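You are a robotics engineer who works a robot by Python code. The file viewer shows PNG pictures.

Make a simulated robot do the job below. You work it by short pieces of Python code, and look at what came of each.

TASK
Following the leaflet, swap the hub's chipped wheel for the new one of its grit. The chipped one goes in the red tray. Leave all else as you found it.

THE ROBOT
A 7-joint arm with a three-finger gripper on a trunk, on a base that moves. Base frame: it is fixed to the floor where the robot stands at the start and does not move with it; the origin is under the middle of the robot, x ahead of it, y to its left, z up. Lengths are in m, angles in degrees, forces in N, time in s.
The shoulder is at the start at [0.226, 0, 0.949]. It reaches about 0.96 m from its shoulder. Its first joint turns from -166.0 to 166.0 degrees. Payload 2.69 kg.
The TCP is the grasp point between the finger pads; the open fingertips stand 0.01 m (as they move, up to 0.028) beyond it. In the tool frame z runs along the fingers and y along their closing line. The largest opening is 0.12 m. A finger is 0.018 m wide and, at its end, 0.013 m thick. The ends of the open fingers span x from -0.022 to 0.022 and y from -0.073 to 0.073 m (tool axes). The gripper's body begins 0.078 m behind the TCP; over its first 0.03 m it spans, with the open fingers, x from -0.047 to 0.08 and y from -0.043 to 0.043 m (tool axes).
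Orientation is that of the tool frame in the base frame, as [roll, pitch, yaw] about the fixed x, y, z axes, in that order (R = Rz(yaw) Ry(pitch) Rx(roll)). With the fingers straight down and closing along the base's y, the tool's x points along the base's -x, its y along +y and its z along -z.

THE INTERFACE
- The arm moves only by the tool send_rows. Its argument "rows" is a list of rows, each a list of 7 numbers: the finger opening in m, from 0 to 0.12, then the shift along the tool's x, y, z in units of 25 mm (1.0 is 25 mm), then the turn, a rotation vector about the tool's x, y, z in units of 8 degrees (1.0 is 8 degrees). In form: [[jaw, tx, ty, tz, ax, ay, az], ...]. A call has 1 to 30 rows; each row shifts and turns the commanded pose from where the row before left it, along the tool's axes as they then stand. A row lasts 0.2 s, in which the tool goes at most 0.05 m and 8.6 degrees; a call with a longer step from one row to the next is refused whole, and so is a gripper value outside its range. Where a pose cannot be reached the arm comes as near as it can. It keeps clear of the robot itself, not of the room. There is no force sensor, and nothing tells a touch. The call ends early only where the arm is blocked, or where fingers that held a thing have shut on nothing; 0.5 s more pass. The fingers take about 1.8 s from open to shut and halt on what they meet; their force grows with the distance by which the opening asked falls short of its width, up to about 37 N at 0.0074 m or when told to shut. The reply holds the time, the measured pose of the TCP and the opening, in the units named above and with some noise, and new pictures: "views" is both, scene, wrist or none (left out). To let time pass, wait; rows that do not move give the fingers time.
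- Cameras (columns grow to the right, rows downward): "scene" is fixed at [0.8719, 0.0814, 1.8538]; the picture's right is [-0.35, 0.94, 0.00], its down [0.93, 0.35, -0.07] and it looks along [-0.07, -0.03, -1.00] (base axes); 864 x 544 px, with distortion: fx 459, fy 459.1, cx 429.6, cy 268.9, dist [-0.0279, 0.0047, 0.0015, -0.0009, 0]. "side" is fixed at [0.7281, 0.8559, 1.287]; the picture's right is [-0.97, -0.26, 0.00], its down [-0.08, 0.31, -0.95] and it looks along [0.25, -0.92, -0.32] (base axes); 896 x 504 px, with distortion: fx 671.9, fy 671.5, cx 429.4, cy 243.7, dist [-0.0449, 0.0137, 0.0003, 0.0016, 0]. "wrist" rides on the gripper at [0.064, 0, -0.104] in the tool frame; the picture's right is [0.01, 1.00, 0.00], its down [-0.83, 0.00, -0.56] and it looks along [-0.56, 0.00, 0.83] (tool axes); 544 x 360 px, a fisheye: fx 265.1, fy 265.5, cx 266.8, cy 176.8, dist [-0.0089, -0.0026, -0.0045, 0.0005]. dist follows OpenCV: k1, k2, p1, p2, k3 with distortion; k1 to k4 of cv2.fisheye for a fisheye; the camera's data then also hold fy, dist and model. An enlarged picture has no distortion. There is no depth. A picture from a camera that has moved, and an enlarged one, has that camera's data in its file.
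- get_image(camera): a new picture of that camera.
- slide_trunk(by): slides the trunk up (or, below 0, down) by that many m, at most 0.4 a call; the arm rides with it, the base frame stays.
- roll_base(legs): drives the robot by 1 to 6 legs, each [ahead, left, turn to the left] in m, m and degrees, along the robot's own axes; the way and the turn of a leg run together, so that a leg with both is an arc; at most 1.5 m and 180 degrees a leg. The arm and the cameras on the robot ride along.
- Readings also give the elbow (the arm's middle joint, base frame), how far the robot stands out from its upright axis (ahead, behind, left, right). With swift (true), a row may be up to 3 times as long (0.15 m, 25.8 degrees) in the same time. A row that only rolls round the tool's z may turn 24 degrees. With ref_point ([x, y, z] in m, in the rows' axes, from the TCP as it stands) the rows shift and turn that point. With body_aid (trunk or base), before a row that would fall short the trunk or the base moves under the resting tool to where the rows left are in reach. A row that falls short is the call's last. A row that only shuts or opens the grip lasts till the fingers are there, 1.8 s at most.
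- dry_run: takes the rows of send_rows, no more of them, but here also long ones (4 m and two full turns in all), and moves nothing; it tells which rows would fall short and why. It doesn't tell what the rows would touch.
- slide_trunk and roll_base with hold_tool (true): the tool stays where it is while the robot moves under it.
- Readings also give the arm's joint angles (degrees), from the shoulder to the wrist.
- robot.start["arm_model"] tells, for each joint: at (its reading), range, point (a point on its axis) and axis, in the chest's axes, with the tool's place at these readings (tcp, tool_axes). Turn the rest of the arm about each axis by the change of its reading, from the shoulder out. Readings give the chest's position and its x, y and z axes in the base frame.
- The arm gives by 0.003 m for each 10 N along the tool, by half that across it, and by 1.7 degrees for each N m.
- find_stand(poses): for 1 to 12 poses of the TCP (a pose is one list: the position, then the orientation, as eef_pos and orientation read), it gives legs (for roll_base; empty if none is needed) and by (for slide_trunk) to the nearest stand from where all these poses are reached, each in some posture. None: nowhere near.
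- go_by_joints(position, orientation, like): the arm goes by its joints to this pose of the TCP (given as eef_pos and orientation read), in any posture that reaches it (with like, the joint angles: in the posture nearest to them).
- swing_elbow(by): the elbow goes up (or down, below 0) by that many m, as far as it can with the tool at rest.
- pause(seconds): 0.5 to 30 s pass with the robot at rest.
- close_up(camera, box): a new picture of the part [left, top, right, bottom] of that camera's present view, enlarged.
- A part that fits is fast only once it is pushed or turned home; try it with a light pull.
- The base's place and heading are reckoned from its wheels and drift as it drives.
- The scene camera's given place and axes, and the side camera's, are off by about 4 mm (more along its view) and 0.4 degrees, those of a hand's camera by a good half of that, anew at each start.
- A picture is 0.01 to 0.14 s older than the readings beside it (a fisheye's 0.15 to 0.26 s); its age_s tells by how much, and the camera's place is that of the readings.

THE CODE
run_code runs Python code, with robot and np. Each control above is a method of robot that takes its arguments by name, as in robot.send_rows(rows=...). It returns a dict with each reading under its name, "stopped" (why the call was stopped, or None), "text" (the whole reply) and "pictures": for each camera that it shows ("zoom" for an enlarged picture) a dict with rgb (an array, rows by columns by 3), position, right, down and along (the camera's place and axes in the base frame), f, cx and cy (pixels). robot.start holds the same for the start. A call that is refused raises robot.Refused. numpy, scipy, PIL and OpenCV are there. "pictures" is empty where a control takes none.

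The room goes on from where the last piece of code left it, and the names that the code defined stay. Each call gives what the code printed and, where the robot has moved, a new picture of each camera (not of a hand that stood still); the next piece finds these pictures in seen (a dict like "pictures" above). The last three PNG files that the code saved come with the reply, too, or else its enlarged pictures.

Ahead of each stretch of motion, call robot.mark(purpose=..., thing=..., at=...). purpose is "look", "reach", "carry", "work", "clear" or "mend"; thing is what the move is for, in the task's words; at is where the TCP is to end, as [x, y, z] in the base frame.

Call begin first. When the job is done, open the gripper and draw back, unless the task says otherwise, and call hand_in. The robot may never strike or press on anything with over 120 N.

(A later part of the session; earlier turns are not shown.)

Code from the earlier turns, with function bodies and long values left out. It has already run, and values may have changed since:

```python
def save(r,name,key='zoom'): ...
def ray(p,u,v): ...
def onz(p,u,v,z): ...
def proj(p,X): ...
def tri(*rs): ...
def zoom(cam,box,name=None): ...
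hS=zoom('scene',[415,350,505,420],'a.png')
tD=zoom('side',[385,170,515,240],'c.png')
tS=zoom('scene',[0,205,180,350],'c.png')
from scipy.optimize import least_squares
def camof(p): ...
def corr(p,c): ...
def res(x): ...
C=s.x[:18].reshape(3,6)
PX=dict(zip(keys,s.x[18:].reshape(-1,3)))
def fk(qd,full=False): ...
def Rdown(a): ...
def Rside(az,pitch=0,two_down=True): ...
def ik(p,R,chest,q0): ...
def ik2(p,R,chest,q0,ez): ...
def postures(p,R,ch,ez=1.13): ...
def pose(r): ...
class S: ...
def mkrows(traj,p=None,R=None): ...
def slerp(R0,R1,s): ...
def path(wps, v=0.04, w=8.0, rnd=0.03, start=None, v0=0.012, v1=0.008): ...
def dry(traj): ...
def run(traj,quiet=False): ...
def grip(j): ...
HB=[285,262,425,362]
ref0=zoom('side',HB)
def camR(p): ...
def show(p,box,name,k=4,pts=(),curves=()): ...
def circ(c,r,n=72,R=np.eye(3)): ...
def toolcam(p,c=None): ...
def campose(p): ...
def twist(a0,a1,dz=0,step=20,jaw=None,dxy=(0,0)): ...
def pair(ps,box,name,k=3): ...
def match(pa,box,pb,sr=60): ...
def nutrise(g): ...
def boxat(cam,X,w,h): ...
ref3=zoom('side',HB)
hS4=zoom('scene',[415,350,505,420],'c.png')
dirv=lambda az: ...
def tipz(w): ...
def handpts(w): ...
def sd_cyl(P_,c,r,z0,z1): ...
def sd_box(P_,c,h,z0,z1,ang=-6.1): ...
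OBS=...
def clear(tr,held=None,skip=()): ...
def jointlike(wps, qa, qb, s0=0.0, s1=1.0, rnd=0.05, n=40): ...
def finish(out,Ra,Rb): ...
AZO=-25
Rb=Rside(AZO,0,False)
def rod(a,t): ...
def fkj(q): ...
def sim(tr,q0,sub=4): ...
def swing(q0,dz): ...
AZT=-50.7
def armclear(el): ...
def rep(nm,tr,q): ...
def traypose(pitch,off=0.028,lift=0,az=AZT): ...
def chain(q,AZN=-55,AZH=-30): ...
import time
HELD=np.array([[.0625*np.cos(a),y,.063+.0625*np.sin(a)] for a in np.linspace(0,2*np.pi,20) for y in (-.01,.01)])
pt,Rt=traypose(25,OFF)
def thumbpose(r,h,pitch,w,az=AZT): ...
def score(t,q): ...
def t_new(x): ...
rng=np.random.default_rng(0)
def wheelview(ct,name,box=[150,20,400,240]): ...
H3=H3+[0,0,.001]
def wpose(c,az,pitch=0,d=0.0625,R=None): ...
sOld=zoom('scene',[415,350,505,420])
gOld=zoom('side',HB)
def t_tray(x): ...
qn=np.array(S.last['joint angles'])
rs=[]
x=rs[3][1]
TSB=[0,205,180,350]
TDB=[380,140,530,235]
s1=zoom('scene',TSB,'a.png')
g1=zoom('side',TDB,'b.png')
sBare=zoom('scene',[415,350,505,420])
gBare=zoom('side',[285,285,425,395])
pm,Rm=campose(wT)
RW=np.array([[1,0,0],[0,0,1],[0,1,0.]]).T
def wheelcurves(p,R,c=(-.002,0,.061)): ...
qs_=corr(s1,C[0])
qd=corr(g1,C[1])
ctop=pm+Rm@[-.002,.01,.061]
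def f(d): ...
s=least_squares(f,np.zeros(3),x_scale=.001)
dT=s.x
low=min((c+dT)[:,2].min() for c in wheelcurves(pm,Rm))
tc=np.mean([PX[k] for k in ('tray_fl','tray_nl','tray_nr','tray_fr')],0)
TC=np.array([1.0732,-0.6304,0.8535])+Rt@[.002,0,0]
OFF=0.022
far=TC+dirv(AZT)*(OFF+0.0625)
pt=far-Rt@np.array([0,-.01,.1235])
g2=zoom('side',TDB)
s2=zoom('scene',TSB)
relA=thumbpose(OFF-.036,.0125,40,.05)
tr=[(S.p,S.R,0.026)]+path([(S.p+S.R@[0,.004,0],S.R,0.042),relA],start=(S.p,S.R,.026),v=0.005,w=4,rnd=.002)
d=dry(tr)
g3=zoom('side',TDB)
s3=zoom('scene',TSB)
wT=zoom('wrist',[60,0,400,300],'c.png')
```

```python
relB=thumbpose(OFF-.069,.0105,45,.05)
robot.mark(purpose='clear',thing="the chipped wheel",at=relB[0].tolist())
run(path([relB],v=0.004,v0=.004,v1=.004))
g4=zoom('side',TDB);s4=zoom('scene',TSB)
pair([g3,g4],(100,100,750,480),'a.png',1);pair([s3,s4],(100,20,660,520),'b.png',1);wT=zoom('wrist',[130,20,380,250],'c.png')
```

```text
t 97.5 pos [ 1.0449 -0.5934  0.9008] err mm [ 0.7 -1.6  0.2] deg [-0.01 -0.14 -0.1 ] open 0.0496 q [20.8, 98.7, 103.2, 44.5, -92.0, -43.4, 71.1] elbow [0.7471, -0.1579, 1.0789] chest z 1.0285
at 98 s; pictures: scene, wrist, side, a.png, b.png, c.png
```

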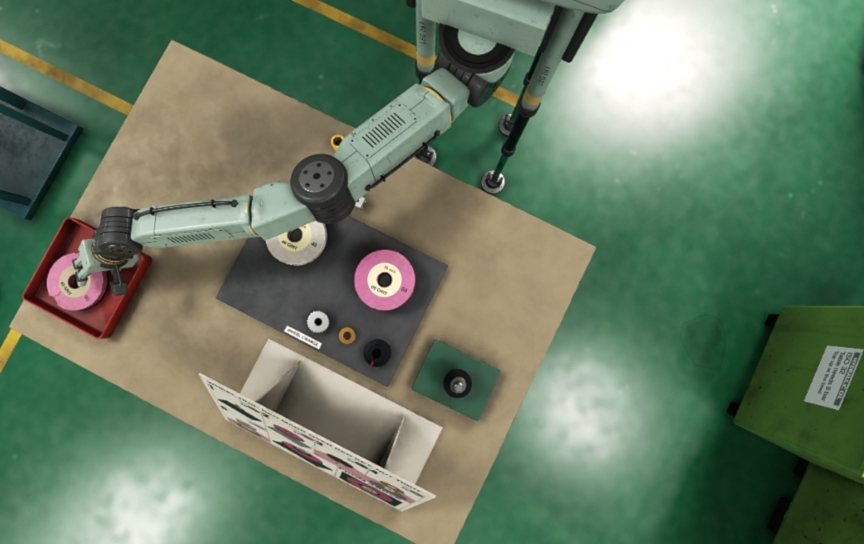

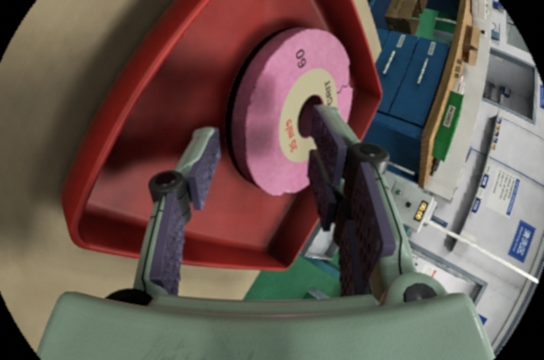

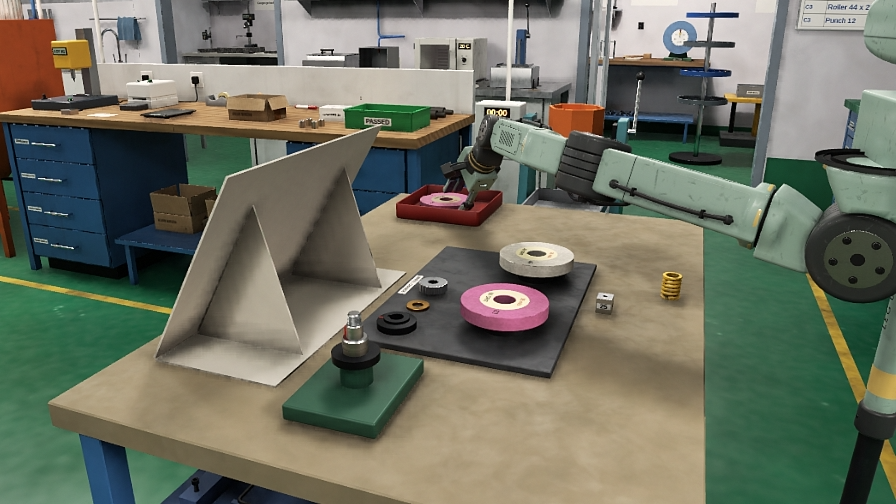

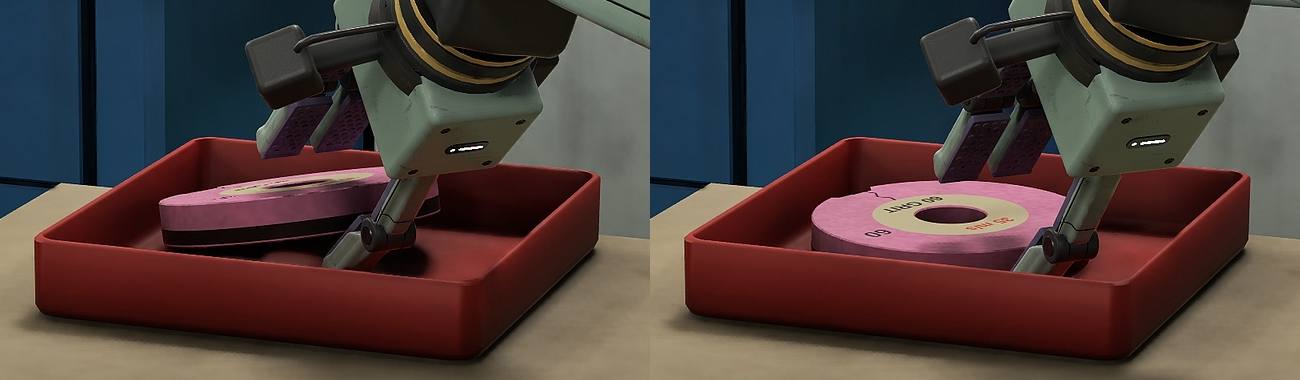

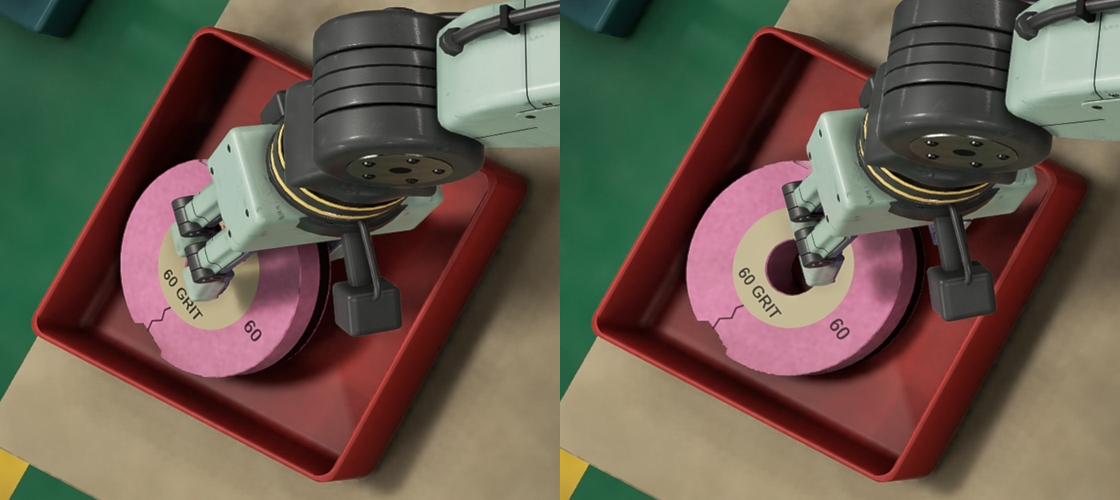

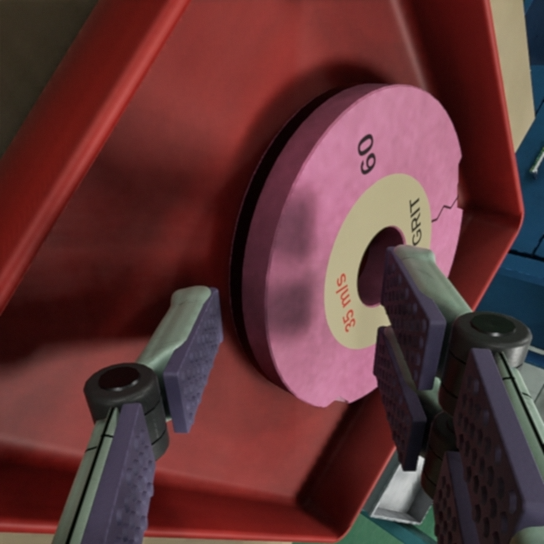

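```python
a0,a1=complex(1.0014,.1891),complex(1.0812,-.6419);b0,b1=complex(.9978,.1916),complex(1.0732,-.6304)
def cam2S(X):
    z=b0+(complex(X[0],X[1])-a0)*(b1-b0)/(a1-a0);return np.array([z.real,z.imag,X[2]+.0058])
N3=cam2S(PX['pink']-[0,0,.01]);print(N3);DZ=.0055
OBS.pop('old');OBS['table']=lambda P_:sd_box(P_,[.936,-.2],[.373,.543],0,.8455+DZ);OBS['mat']=lambda P_:sd_box(P_,[.898,-.133],[.146,.211],0,.8545+DZ)
AZN=-55;pn_=N3-dirv(AZN)*.0625+[0,0,.002]
def t_new(x): return path([(S.p+[-.02,.025,.08],),([x[0],-.3,.99],Rside(x[1],x[2],False)),([x[3],-.06,.985],Rside(x[4],x[5],False)),(pn_-dirv(AZN)*.055+[0,0,.07],Rside(AZN,9,False),.034),(pn_-dirv(AZN)*.047+[0,0,.012],Rside(AZN,8,False))],rnd=[.05,.12,.1,.04])
qn=np.array(S.last['joint angles']);t0=time.time();rs=[]
while time.time()-t0<35:
    x=rng.uniform([.9,-85,5,.82,-85,0],[.96,-45,40,.92,-45,25]);t=t_new(x)
    c,qe=score(t,qn);rs.append((c,x,qe))
rs.sort(key=lambda a:a[0])
for c,x,qe in rs[:5]:
    t=t_new(x);print(round(c),x.round(2),clear(t[3:]));q=rep('new',t,qn)
    for dz in (-.02,.02): rep('   pert',t,swing(qn,dz))
```

```text
[ 0.8537 -0.0211  0.8959]
46 [  0.96 -84.06  38.94   0.83 -67.78  17.31] {'table': (0.025, 20), 'mat': (0.016, 20), 'new': (0.023, 20), 'stand': (0.053, 15), 'white': (0.038, 9), 'leaflet': (0.034, 5), 'tray': (0.052, 0)}
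   new 24 [-119.   51.   89.  132. -121.  -58.  143.] elbow [0.32 0.26 0.8 ] arm axis clear (0.066, 'table', 23) limit 12.0 4 maxstep 10.0 min|j6| 43.0
      pert 24 [-118.   41.   84.  132. -114.  -67.  138.] elbow [0.35 0.23 0.76] arm axis clear (0.055, 'table', 23) limit 12.0 4 maxstep 10.0 min|j6| 49.0
      pert 24 [-119.   59.   92.  132. -127.  -52.  148.] elbow [0.31 0.29 0.84] arm axis clear (0.075, 'table', 23) limit 9.0 2 maxstep 10.0 min|j6| 36.0
46 [  0.93 -78.91  39.74   0.86 -65.01  21.84] {'table': (0.025, 20), 'mat': (0.016, 20), 'new': (0.023, 20), 'stand': (0.052, 15), 'white': (0.038, 9), 'tray': (0.052, 0)}
   new 24 [-119.   52.   89.  132. -122.  -58.  143.] elbow [0.32 0.27 0.81] arm axis clear (0.067, 'table', 23) limit 13.0 4 maxstep 10.0 min|j6| 42.0
      pert 24 [-118.   43.   85.  132. -115.  -66.  139.] elbow [0.34 0.23 0.77] arm axis clear (0.057, 'table', 23) limit 13.0 4 maxstep 10.0 min|j6| 49.0
      pert 24 [-119.   58.   92.  132. -127.  -52.  148.] elbow [0.31 0.29 0.84] arm axis clear (0.075, 'table', 23) limit 6.0 2 maxstep 10.0 min|j6| 33.0
46 [  0.93 -79.46  38.69   0.89 -70.82  24.03] {'table': (0.025, 20), 'mat': (0.016, 20), 'new': (0.023, 20), 'stand': (0.051, 15), 'white': (0.041, 9), 'leaflet': (0.054, 5), 'tray': (0.052, 0)}
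   new 24 [-119.   51.   89.  132. -121.  -59.  143.] elbow [0.32 0.26 0.8 ] arm axis clear (0.066, 'table', 23) limit 14.0 4 maxstep 10.0 min|j6| 41.0
      pert 24 [-118.   41.   84.  132. -114.  -67.  138.] elbow [0.35 0.23 0.76] arm axis clear (0.055, 'table', 23) limit 14.0 4 maxstep 10.0 min|j6| 49.0
      pert 24 [-119.   58.   92.  132. -127.  -52.  148.] elbow [0.31 0.29 0.84] arm axis clear (0.074, 'table', 23) limit 7.0 2 maxstep 10.0 min|j6| 33.0
46 [  0.94 -82.22  38.05   0.85 -77.52   9.77] {'table': (0.025, 20), 'mat': (0.016, 20), 'new': (0.023, 20), 'stand': (0.053, 15), 'white': (0.038, 9), 'leaflet': (0.047, 5), 'tray': (0.052, 0)}
   new 24 [-119.   50.   88.  132. -120.  -60.  142.] elbow [0.33 0.26 0.8 ] arm axis clear (0.065, 'table', 23) limit 14.0 4 maxstep 10.0 min|j6| 42.0
      pert 24 [-117.   39.   83.  132. -113.  -69.  137.] elbow [0.35 0.22 0.75] arm axis clear (0.046, 'table', 15) limit 14.0 4 maxstep 10.0 min|j6| 49.0
      pert 24 [-119.   58.   92.  132. -126.  -53.  147.] elbow [0.31 0.28 0.83] arm axis clear (0.073, 'table', 23) limit 8.0 2 maxstep 10.0 min|j6| 34.0
46 [  0.91 -84.41  38.79   0.88 -68.38   9.31] {'table': (0.025, 20), 'mat': (0.016, 20), 'new': (0.023, 20), 'stand': (0.052, 15), 'white': (0.038, 8), 'tray': (0.052, 0)}
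   new 24 [-119.   51.   89.  132. -121.  -59.  143.] elbow [0.32 0.26 0.8 ] arm axis clear (0.066, 'table', 23) limit 14.0 4 maxstep 10.0 min|j6| 42.0
      pert 24 [-118.   41.   84.  132. -114.  -67.  138.] elbow [0.35 0.23 0.76] arm axis clear (0.055, 'table', 23) limit 14.0 4 maxstep 10.0 min|j6| 49.0
      pert 24 [-119.   58.   92.  132. -127.  -53.  148.] elbow [0.31 0.29 0.84] arm axis clear (0.074, 'table', 23) limit 7.0 2 maxstep 10.0 min|j6| 34.0
at 98 s; pictures: none, as the robot has not moved
```

```python
def t_new(x): return path([(S.p+[-.02,.025,.08],Rside(AZT,x[6],False)),([x[0],-.3,.99],Rside(x[1],x[2],False)),([x[3],-.06,.985],Rside(x[4],x[5],False)),(pn_-dirv(AZN)*.055+[0,0,.07],Rside(x[7],x[8],False),.034),(pn_-dirv(AZN)*.047+[0,0,.012],Rside(AZN,8,False))],rnd=[.05,.12,.1,.04])
lo=np.array([.9,-85,0,.82,-85,-5,25,-65,0]);hi=np.array([.96,-40,35,.92,-35,20,45,-45,12])
def cost(x):
    t=t_new(x);c,qe=score(t,qn);ez=fkj(qe)[3][3][2]+1.03
    return c+300*max(0,1.06-ez)
t0=time.time();rs=[]
while time.time()-t0<15:
    x=rng.uniform(lo,hi);rs.append((cost(x),x))
rs.sort(key=lambda a:a[0])
while time.time()-t0<45:
    x=np.clip(rs[rng.integers(3)][1]+rng.normal(size=9)*(hi-lo)*.12,lo,hi);rs.append((cost(x),x));rs.sort(key=lambda a:a[0])
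for c,x in rs[:3]:
    t=t_new(x);print(round(c),x.round(2),clear(t[3:]));q=rep('new',t,qn)
    for dz in (-.01,.01): rep('   pert',t,swing(qn,dz))
tr=t_new(rs[0][1]);qs,el=sim(tr,qn)
for q,e,t in list(zip(qs,el,tr))[::2]: print(q.round(0),e.ravel().round(2),t[0].round(3))
```

```text
47 [  0.96 -75.4    8.55   0.9  -65.4    8.14  30.16 -54.49   0.32] {'table': (0.025, 20), 'mat': (0.016, 20), 'new': (0.023, 20), 'stand': (0.053, 14), 'white': (0.053, 8), 'leaflet': (0.044, 5), 'tray': (0.052, 0)}
   new 24 [-105.  112.  118.  132.  -33.   41.   47.] elbow [0.37 0.34 1.15] arm axis clear (0.092, 'table', 23) limit 11.0 2 maxstep 12.0 min|j6| 3.0
      pert 24 [-101.  117.  122.  132.  -41.   44.   54.] elbow [0.39 0.33 1.18] arm axis clear (0.092, 'table', 23) limit 5.0 2 maxstep 12.0 min|j6| 4.0
      pert 24 [-107.  108.  115.  132.  -26.   38.   40.] elbow [0.36 0.34 1.12] arm axis clear (0.092, 'table', 23) limit 8.0 2 maxstep 15.0 min|j6| 3.0
47 [  0.96 -78.28   5.21   0.9  -67.44  -0.21  30.72 -56.21   0.  ] {'table': (0.025, 20), 'mat': (0.016, 20), 'new': (0.023, 20), 'stand': (0.051, 14), 'white': (0.049, 7), 'leaflet': (0.039, 5), 'tray': (0.052, 0)}
   new 24 [-105.  112.  118.  132.  -34.   41.   47.] elbow [0.37 0.34 1.15] arm axis clear (0.092, 'table', 23) limit 11.0 2 maxstep 12.0 min|j6| 1.0
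      pert 24 [-101.  118.  122.  132.  -42.   45.   54.] elbow [0.39 0.33 1.18] arm axis clear (0.092, 'table', 23) limit 6.0 2 maxstep 12.0 min|j6| 1.0
      pert 24 [-107.  108.  115.  132.  -26.   38.   40.] elbow [0.36 0.34 1.12] arm axis clear (0.092, 'table', 23) limit 8.0 2 maxstep 15.0 min|j6| 0.0
48 [  0.96 -78.97   5.45   0.87 -58.21   7.74  30.72 -54.77   0.34] {'table': (0.025, 20), 'mat': (0.016, 20), 'new': (0.023, 20), 'stand': (0.054, 15), 'white': (0.048, 9), 'leaflet': (0.039, 5), 'tray': (0.052, 0)}
   new 24 [-105.  112.  118.  132.  -34.   41.   47.] elbow [0.37 0.34 1.15] arm axis clear (0.092, 'table', 23) limit 11.0 2 maxstep 12.0 min|j6| 1.0
      pert 24 [-101.  118.  122.  132.  -42.   44.   54.] elbow [0.39 0.33 1.18] arm axis clear (0.092, 'table', 23) limit 6.0 2 maxstep 12.0 min|j6| 2.0
      pert 24 [-107.  108.  115.  132.  -26.   38.   40.] elbow [0.36 0.34 1.13] arm axis clear (0.092, 'table', 23) limit 8.0 2 maxstep 14.0 min|j6| 1.0
[ 17. 101. 104.  51. -90. -41.  66.] [ 0.76 -0.14  1.09  0.93 -0.45  1.07] [ 1.041 -0.588  0.914]
[  8. 107. 106.  68. -78. -32.  48.] [ 0.77 -0.08  1.13  0.9  -0.41  1.09] [ 1.028 -0.568  0.962]
[ -9. 109. 102.  88. -60. -22.  34.] [ 0.77  0.02  1.14  0.89 -0.32  1.08] [ 1.007 -0.497  0.983]
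[-24. 106.  99. 100. -54. -11.  36.] [ 0.76  0.11  1.12  0.89 -0.22  1.06] [ 0.989 -0.42   0.986]
[-37. 107. 101. 107. -53.   4.  39.] [ 0.72  0.18  1.13  0.89 -0.13  1.04] [ 0.97  -0.344  0.988]
[-48. 109. 103. 113. -50.  15.  40.] [ 0.68  0.24  1.14  0.88 -0.05  1.03] [ 0.952 -0.267  0.988]
[-60. 111. 104. 118. -48.  22.  40.] [0.63 0.28 1.15 0.86 0.03 1.02] [ 0.933 -0.19   0.988]
[-72. 113. 105. 122. -46.  28.  40.] [0.56 0.31 1.16 0.82 0.1  1.02] [ 0.913 -0.114  0.986]
[-85. 114. 107. 127. -44.  33.  41.] [0.49 0.33 1.17 0.78 0.17 1.01] [ 0.88  -0.042  0.982]
[-98. 113. 109. 131. -41.  39.  44.] [0.41 0.34 1.16 0.71 0.22 0.99] [0.833 0.021 0.975]
[-108.  113.  114.  133.  -37.   45.   46.] [0.36 0.33 1.16 0.65 0.26 0.96] [0.79  0.071 0.955]
[-105.  113.  117.  132.  -35.   42.   47.] [0.37 0.33 1.15 0.66 0.26 0.95] [0.79  0.07  0.919]
at 98 s; pictures: none, as the robot has not moved
```

```python
d=dry(tr);print(d)
robot.mark(purpose='reach',thing="the new 60-grit wheel",at=pn_.tolist())
if d.startswith('every'): run(tr)
def worldview(name,box=[150,10,400,230],extra=()):
    w=zoom('wrist',box);q=toolcam(w);T=lambda X:(X-S.p)@S.R
    cs=[circ(N3+[0,0,z],r) for z,r in [(.01,.0625),(-.01,.0625),(-.036,.029)]]
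    show(w,(60,0,440,520),name,2,curves=[proj(q,T(c)) for c in cs]);return w
wP=worldview('a.png');print(campose(wP),S.p)
NSB=[340,195,480,320]
sP=zoom('scene',NSB);qs_=corr(sP,C[0]);DS=PX['pink']-[0,0,.01]-N3
show(sP,(0,0,864,544),'b.png',2,pts=[proj(qs_,S.p+DS+S.R@[x,.017+.007,.0277]) for x in (-.022,-.004,.004,.022)])
gP=zoom('side',[440,260,760,440],'c.png')
```

```text
every row is in reach
t 102.8 pos [0.791  0.0683 0.9084] err mm [ 0.1 -0.3 -1.5] deg [-0.11 -0.2  -0.2 ] open 0.0343 q [-105.2, 109.9, 116.8, 131.9, -30.1, 39.4, 44.1] elbow [0.3666, 0.338, 1.1359] chest z 1.0289
(array([0.7917, 0.0692, 0.9078]), array([[ 0.8203,  0.0786,  0.5665],
       [ 0.572 , -0.1105, -0.8128],
       [-0.0013,  0.9908, -0.1356]])) [0.7909 0.0686 0.9099]
at 103 s; pictures: scene, wrist, side, a.png, b.png, c.png
```

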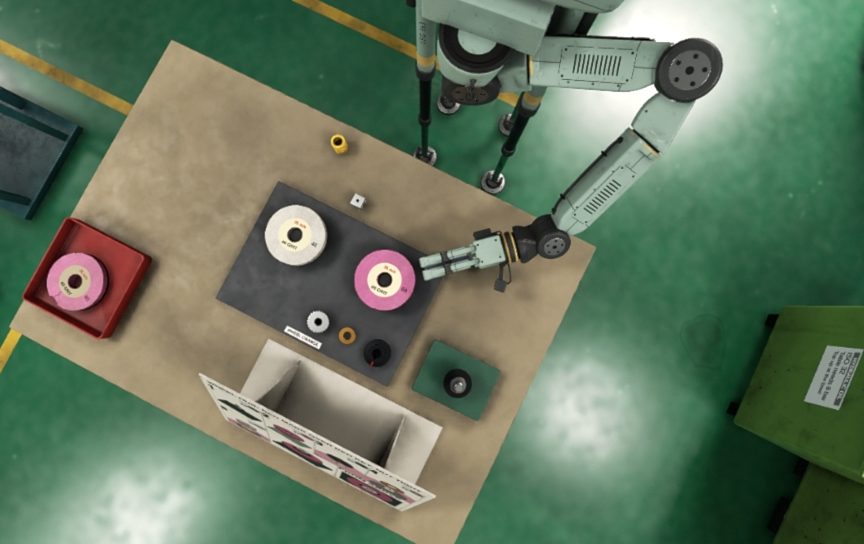

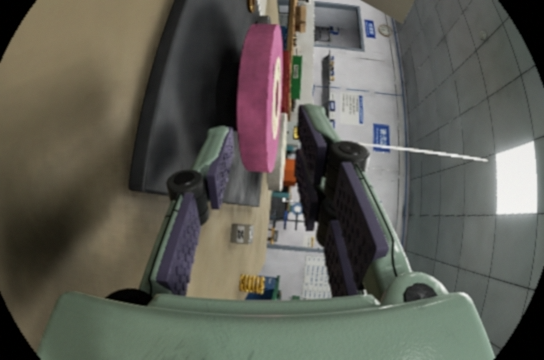

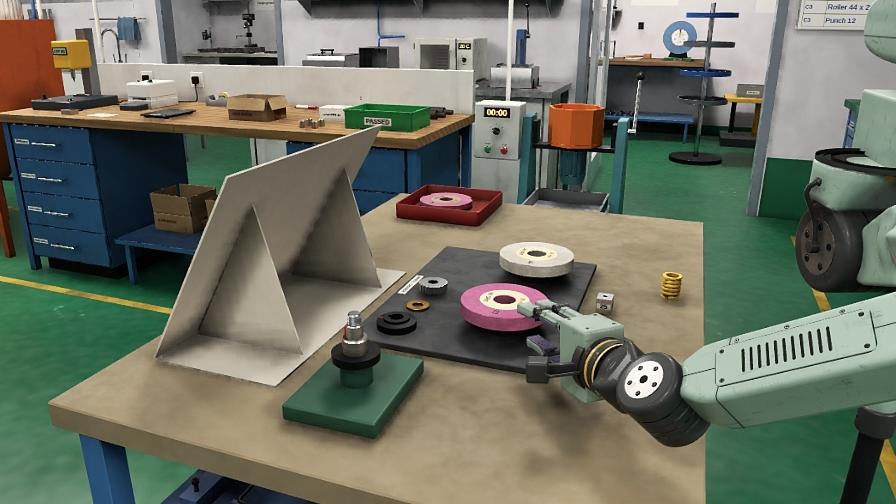

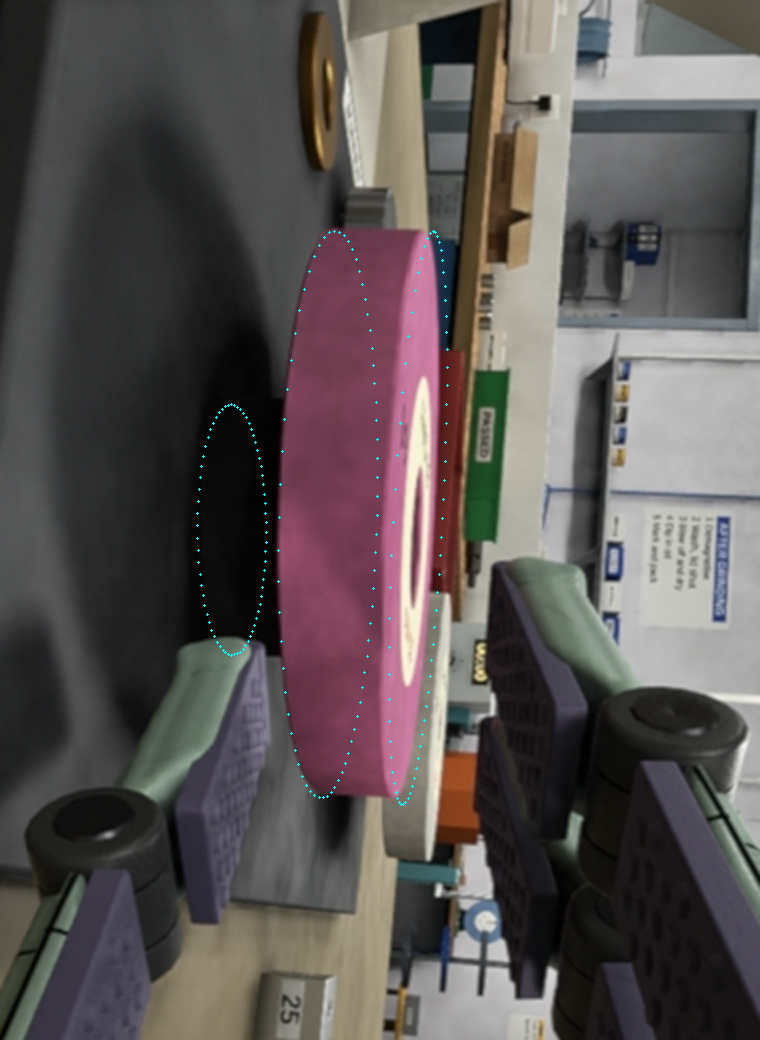

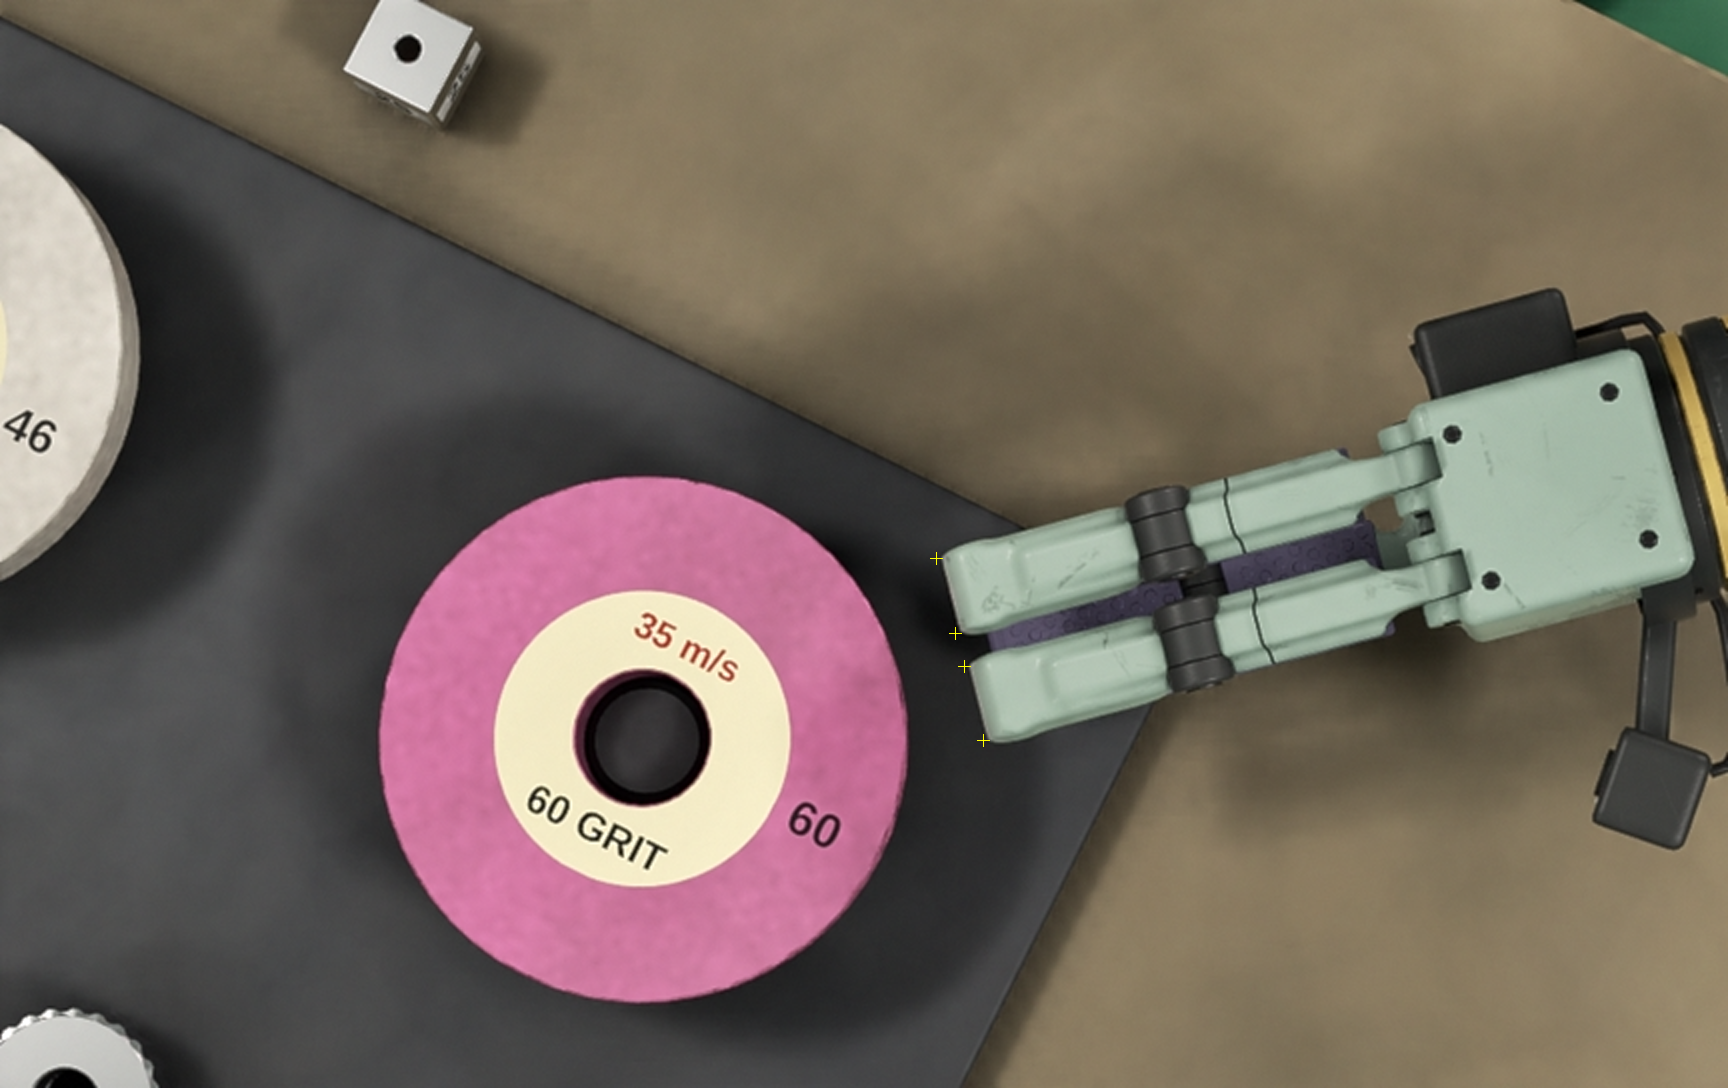

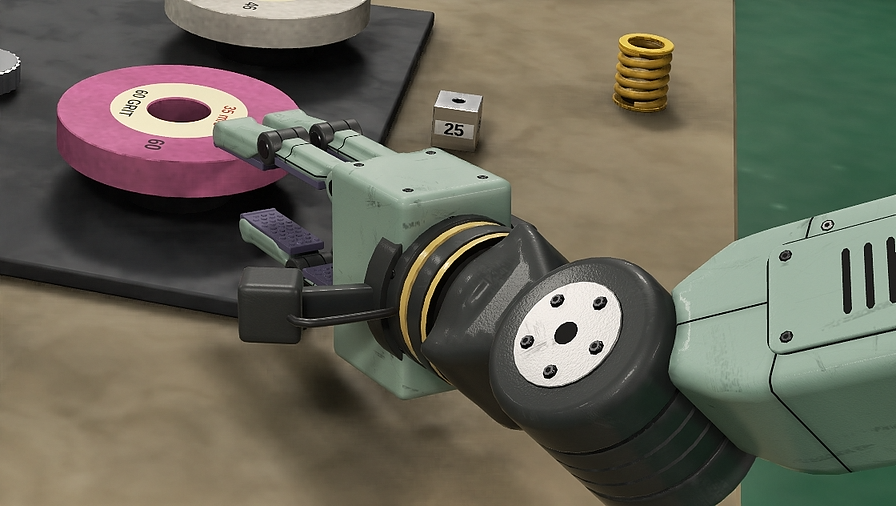

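```python
N3=N3+dirv(AZN)*.0012+[0,0,-.0005]
pi_=N3-dirv(AZN)*.0622;pi_[2]=0.8995
tr=path([(pi_-dirv(AZN)*.034+[0,0,.001],Rside(AZN,6.5,False)),(pi_,Rside(AZN,5.5,False))],v=0.011,rnd=0.008,v1=0.004)
rep('in',tr,S.last['joint angles']);print(clear(tr))
run(tr)
wQ=worldview('a.png');print(campose(wQ),S.p)
sQ=zoom('scene',NSB,'b.png');print(match(sP,(280,295,380,445),sQ))
```

```text
in 6 [-100.  103.  116.  132.  -32.   32.   47.] elbow [0.4  0.36 1.09] arm axis clear (0.071, 'table', 5) limit 15.0 4 maxstep 2.0 min|j6| 32.0
{'table': (0.013, 4), 'mat': (0.005, 5), 'new': (0.004, 5), 'stand': (0.008, 5)}
t 104.4 pos [0.8202 0.0279 0.8987] err mm [ 1.5 -0.9 -0.8] deg [-0.2   0.11 -0.1 ] open 0.0343 q [-99.5, 103.0, 116.1, 132.3, -32.8, 31.6, 47.6] elbow [0.3984, 0.3569, 1.0944] chest z 1.0288
(array([0.8199, 0.0279, 0.8993]), array([[ 0.8202,  0.0584,  0.5691],
       [ 0.5721, -0.0748, -0.8168],
       [-0.0051,  0.9955, -0.0948]])) [0.8187 0.0288 0.8995]
[-0.0207  0.0218  0.983 ]
at 104 s; pictures: scene, wrist, side, a.png, b.png
```

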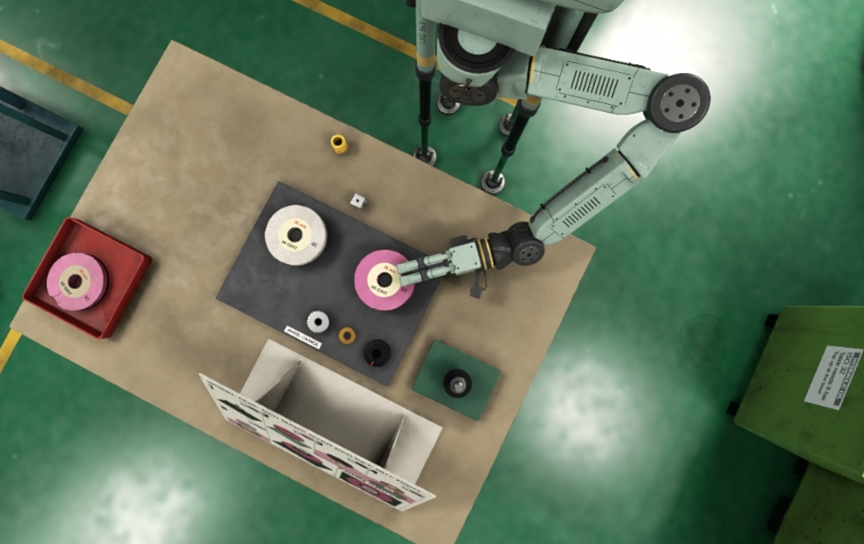

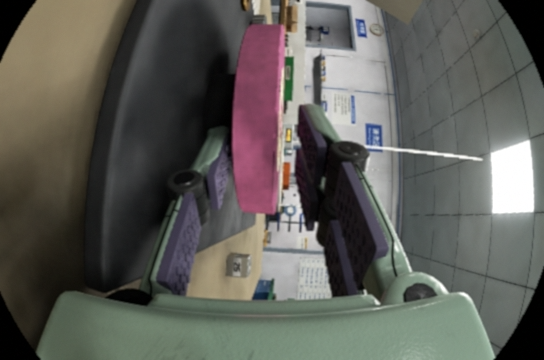

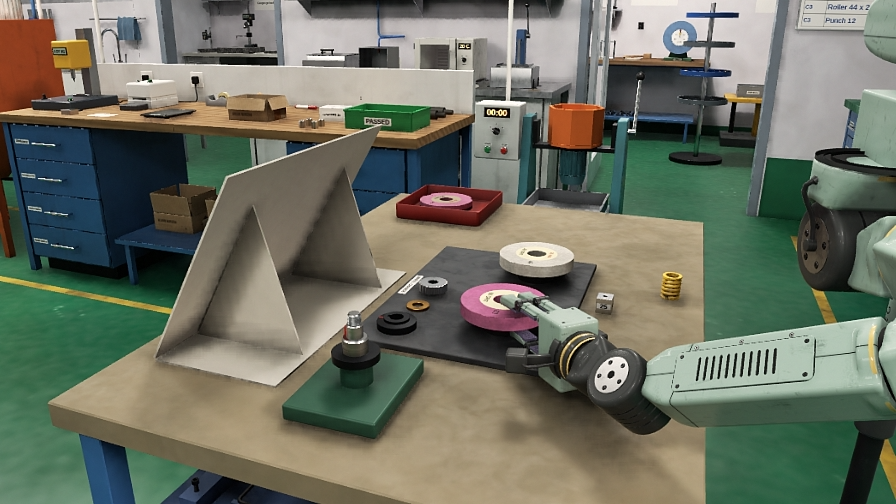

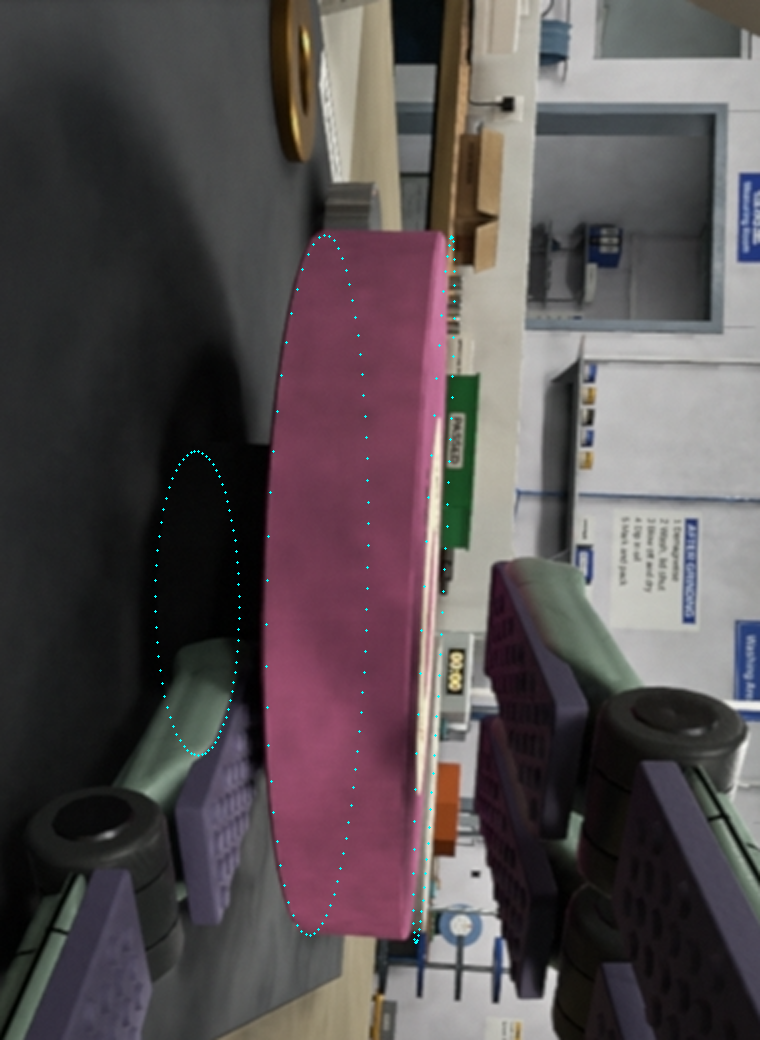

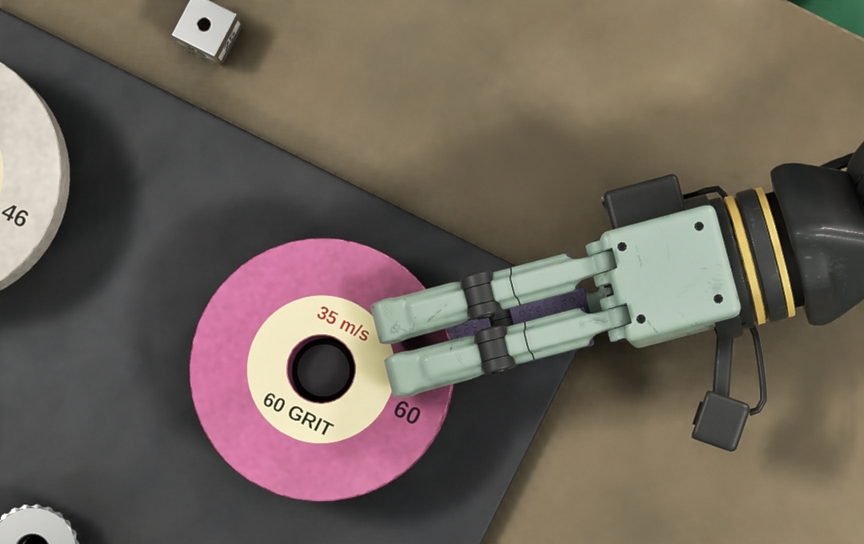

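```python
p=S.p+dirv(AZN)*.001+S.R@[.0005,0,0];p[2]=0.9020;R=Rside(AZN,3.8,False)
run([(p,R,0.030),(p,R,0.025),(p,R,0.0)])
wR=wheelview([0,0,.0625],'a.png');print(campose(wR))
sR=zoom('scene',NSB,'b.png');print(match(sP,(280,295,380,445),sR))
HS=np.array([0.9978,0.1916,0.9244])
def t_hub(x):
    ph,Rh=wpose(HS+[0,0,.060],AZO,-0.8)
    return path([(S.p+[0,0,.025],Rside(AZN,1,False)),(S.p+[0.01,0.015,.095],Rside(x[0],x[1],False)),(ph+[0,0,.018],Rh),(ph,)],rnd=[.012,.04,.018],v0=0.004,v1=0.004,v=0.03)
for x in ([-52,-.8],[-45,-.8]):
    tr=t_hub(x);rep('hub',tr,S.last['joint angles']);print(clear(tr,HELD,('new',)))
```

```text
t 105.7 pos [0.8231 0.0272 0.9   ] err mm [ 3.4 -1.1 -2. ] deg [ 0.11  0.2  -0.  ] open 0.02 q [-99.5, 101.5, 116.1, 131.9, -32.8, 32.0, 48.1] elbow [0.3997, 0.3582, 1.0873] chest z 1.0288
(array([0.8226, 0.0269, 0.9003]), array([[ 0.8192,  0.0428,  0.5719],
       [ 0.5735, -0.0561, -0.8173],
       [-0.0029,  0.9975, -0.0705]]))
[-3.7234  1.1659  0.9835]
   hub 16 [-103.   96.  101.  116.  -46.   18.   47.] elbow [0.38 0.36 1.06] arm axis clear (0.069, 'table', 0) limit 13.0 4 maxstep 3.0 min|j6| 18.0
{'table': (0.012, 0), 'mat': (0.009, 0), 'spindle': (0.025, 15), 'seat': (0.047, 15), 'stand': (0.006, 0), 'parts': (0.051, 0), 'leaflet': (0.046, 15)}
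   hub 16 [-103.   96.  101.  116.  -46.   18.   47.] elbow [0.38 0.36 1.06] arm axis clear (0.069, 'table', 0) limit 10.0 4 maxstep 4.0 min|j6| 18.0
{'table': (0.012, 0), 'mat': (0.009, 0), 'spindle': (0.025, 15), 'seat': (0.047, 15), 'stand': (0.006, 0), 'parts': (0.051, 0), 'leaflet': (0.046, 15)}
at 106 s; pictures: scene, wrist, side, a.png, b.png
```

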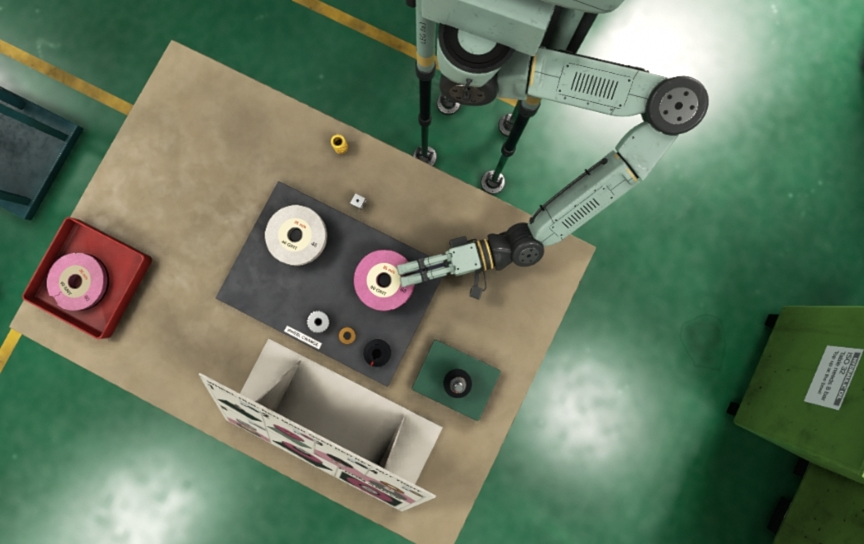

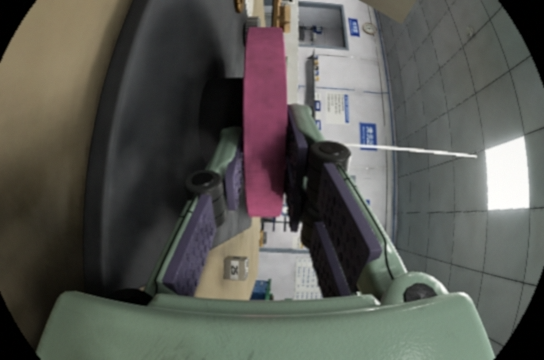

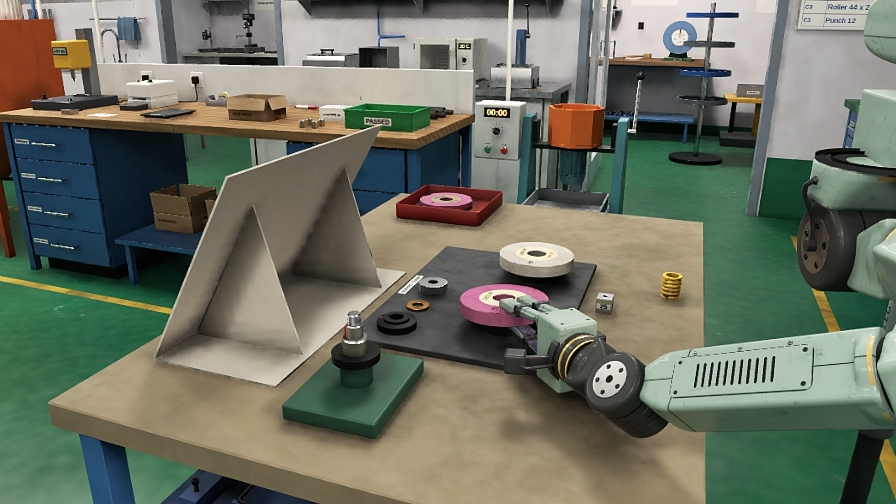

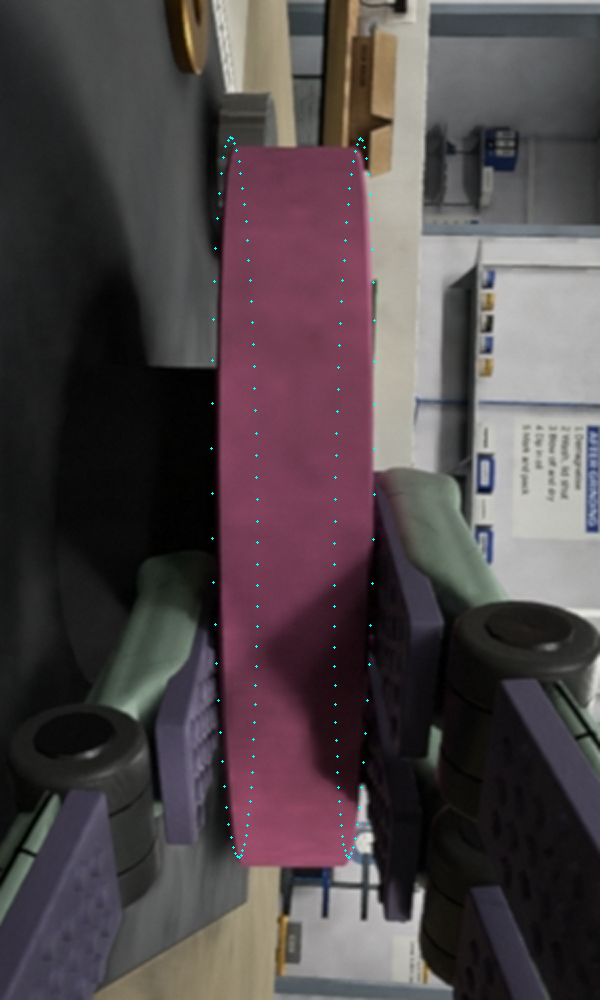

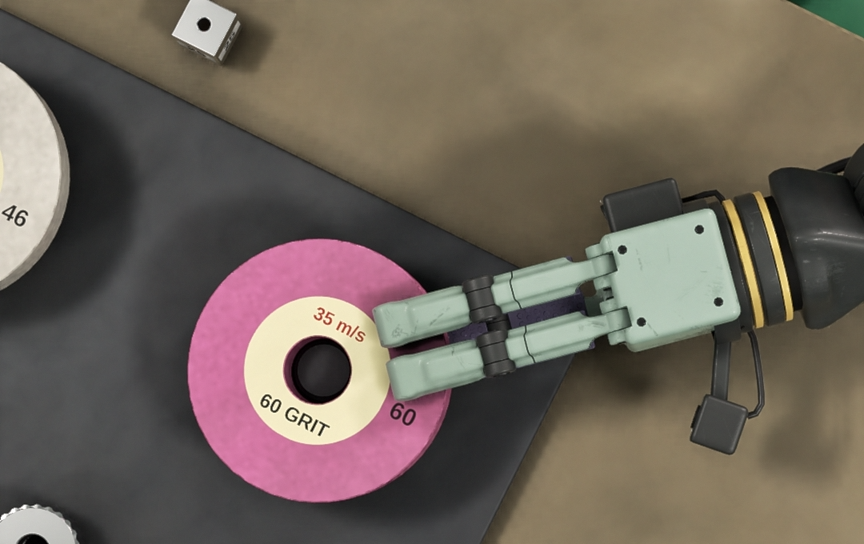

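```python
HS=H3-Rb[:,0]*.001
tr=t_hub([-52,-.8]);d=dry(tr);print(d)
robot.mark(purpose='carry',thing="the new 60-grit wheel",at=wpose(HS,AZO)[0].tolist())
if d.startswith('every'): run(tr)
from scipy import ndimage as ndi
def edgefit(p,cam,c0,r0,z,chan,win=.003,n=120,angs=None):
    # fit a level circle at height z to the strongest radial edge near r0
    q=corr(p,C[cam]);im=ndi.gaussian_filter(chan(p['rgb'].astype(float)),0.8);c=np.array([c0[0],c0[1],z])
    for it in range(2):
        a=np.linspace(0,2*np.pi,n,endpoint=False) if angs is None else np.radians(np.linspace(*angs,n));rr=np.linspace(r0-win,r0+win,61);pts=[]
        for t in a:
            X=c+rr[:,None]*[np.cos(t),np.sin(t),0];uv=proj(q,X);v=ndi.map_coordinates(im,[uv[:,1],uv[:,0]],order=1,mode='nearest');g=-np.gradient(v);g=np.maximum(g,0)
            if g.max()>0: 
                w=np.where(g>0.6*g.max(),g,0);pts.append((w@X/w.sum())[:2])
        pts=np.array(pts);s=least_squares(lambda x:(np.linalg.norm(pts-x[:2],axis=1)-x[2])*1000,[*c[:2],r0],loss='cauchy',f_scale=.15,x_scale=.001);c[:2]=s.x[:2];r0=s.x[2]
    return c,r0,float(np.mean(np.abs(s.fun)<.3))
green=lambda im:im[...,1]-0.6*im[...,0]
def wheelcentre(s,g,z0,c0=(1.0014,.1891),win=.005):
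    a=edgefit(s,0,c0,.035,z0,green,win);b=edgefit(g,1,a[0],.035,z0,green,win+.003)
    X,e=tri(*[(corr(p,C[k])['position'],(c[0]-corr(p,C[k])['position'])/np.linalg.norm(c[0]-corr(p,C[k])['position'])) for p,k,c in ((s,0,a),(g,1,b))])
    print('centre',X,'miss',round(e[0]*2000,2),'r',round(a[1],4),round(b[1],4),'inl',round(a[2],2),round(b[2],2));return X
Xs=wheelcentre(hS4,ref3,.929);wheelcentre(hS,ref0,.929);wheelcentre(sOld,gOld,.938)
print('spindle top',edgefit(sBare,0,[1.0012,.1891],.0068,.9583,lambda im:im[...,1],.001),'seat',edgefit(sBare,0,[1.0012,.1891],.029,.909,lambda im:-im[...,1],.002,angs=(-60,120)))
sU=zoom('scene',[415,350,505,420],'a.png');gU=zoom('side',HB,'b.png');X1=wheelcentre(sU,gU,.988)
wU=wheelview([0,0,.0625],'c.png');print(campose(wU))
```

```text
every row is in reach
t 109.6 pos [0.9438 0.2187 0.9817] err mm [ 0.9  0.4 -1.8] deg [-0.18  0.08 -0.2 ] open 0.02 q [-102.8, 95.9, 101.4, 116.0, -46.2, 18.6, 47.2] elbow [0.379, 0.3604, 1.0596] chest z 1.0292
centre [1.0018 0.1889 0.9289] miss 0.28 r 0.0353 0.0353 inl 0.99 0.81
centre [1.0014 0.189  0.9289] miss 0.27 r 0.0353 0.0353 inl 0.84 0.68
centre [1.0022 0.1891 0.9379] miss 0.44 r 0.0353 0.035 inl 0.9 0.53
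spindle top (array([1.0011, 0.1889, 0.9583]), np.float64(0.006623264116475732), 0.95) seat (array([1.0012, 0.1888, 0.909 ]), np.float64(0.02913224247993426), 1.0)
centre [1.0003 0.1892 0.9909] miss 0.02 r 0.0355 0.0361 inl 0.91 0.42
(array([0.9429, 0.2166, 0.9817]), array([[ 0.4261, -0.0122,  0.9046],
       [ 0.9047,  0.008 , -0.426 ],
       [-0.0021,  0.9999,  0.0144]]))
at 110 s; pictures: scene, wrist, side, a.png, b.png, c.png
```

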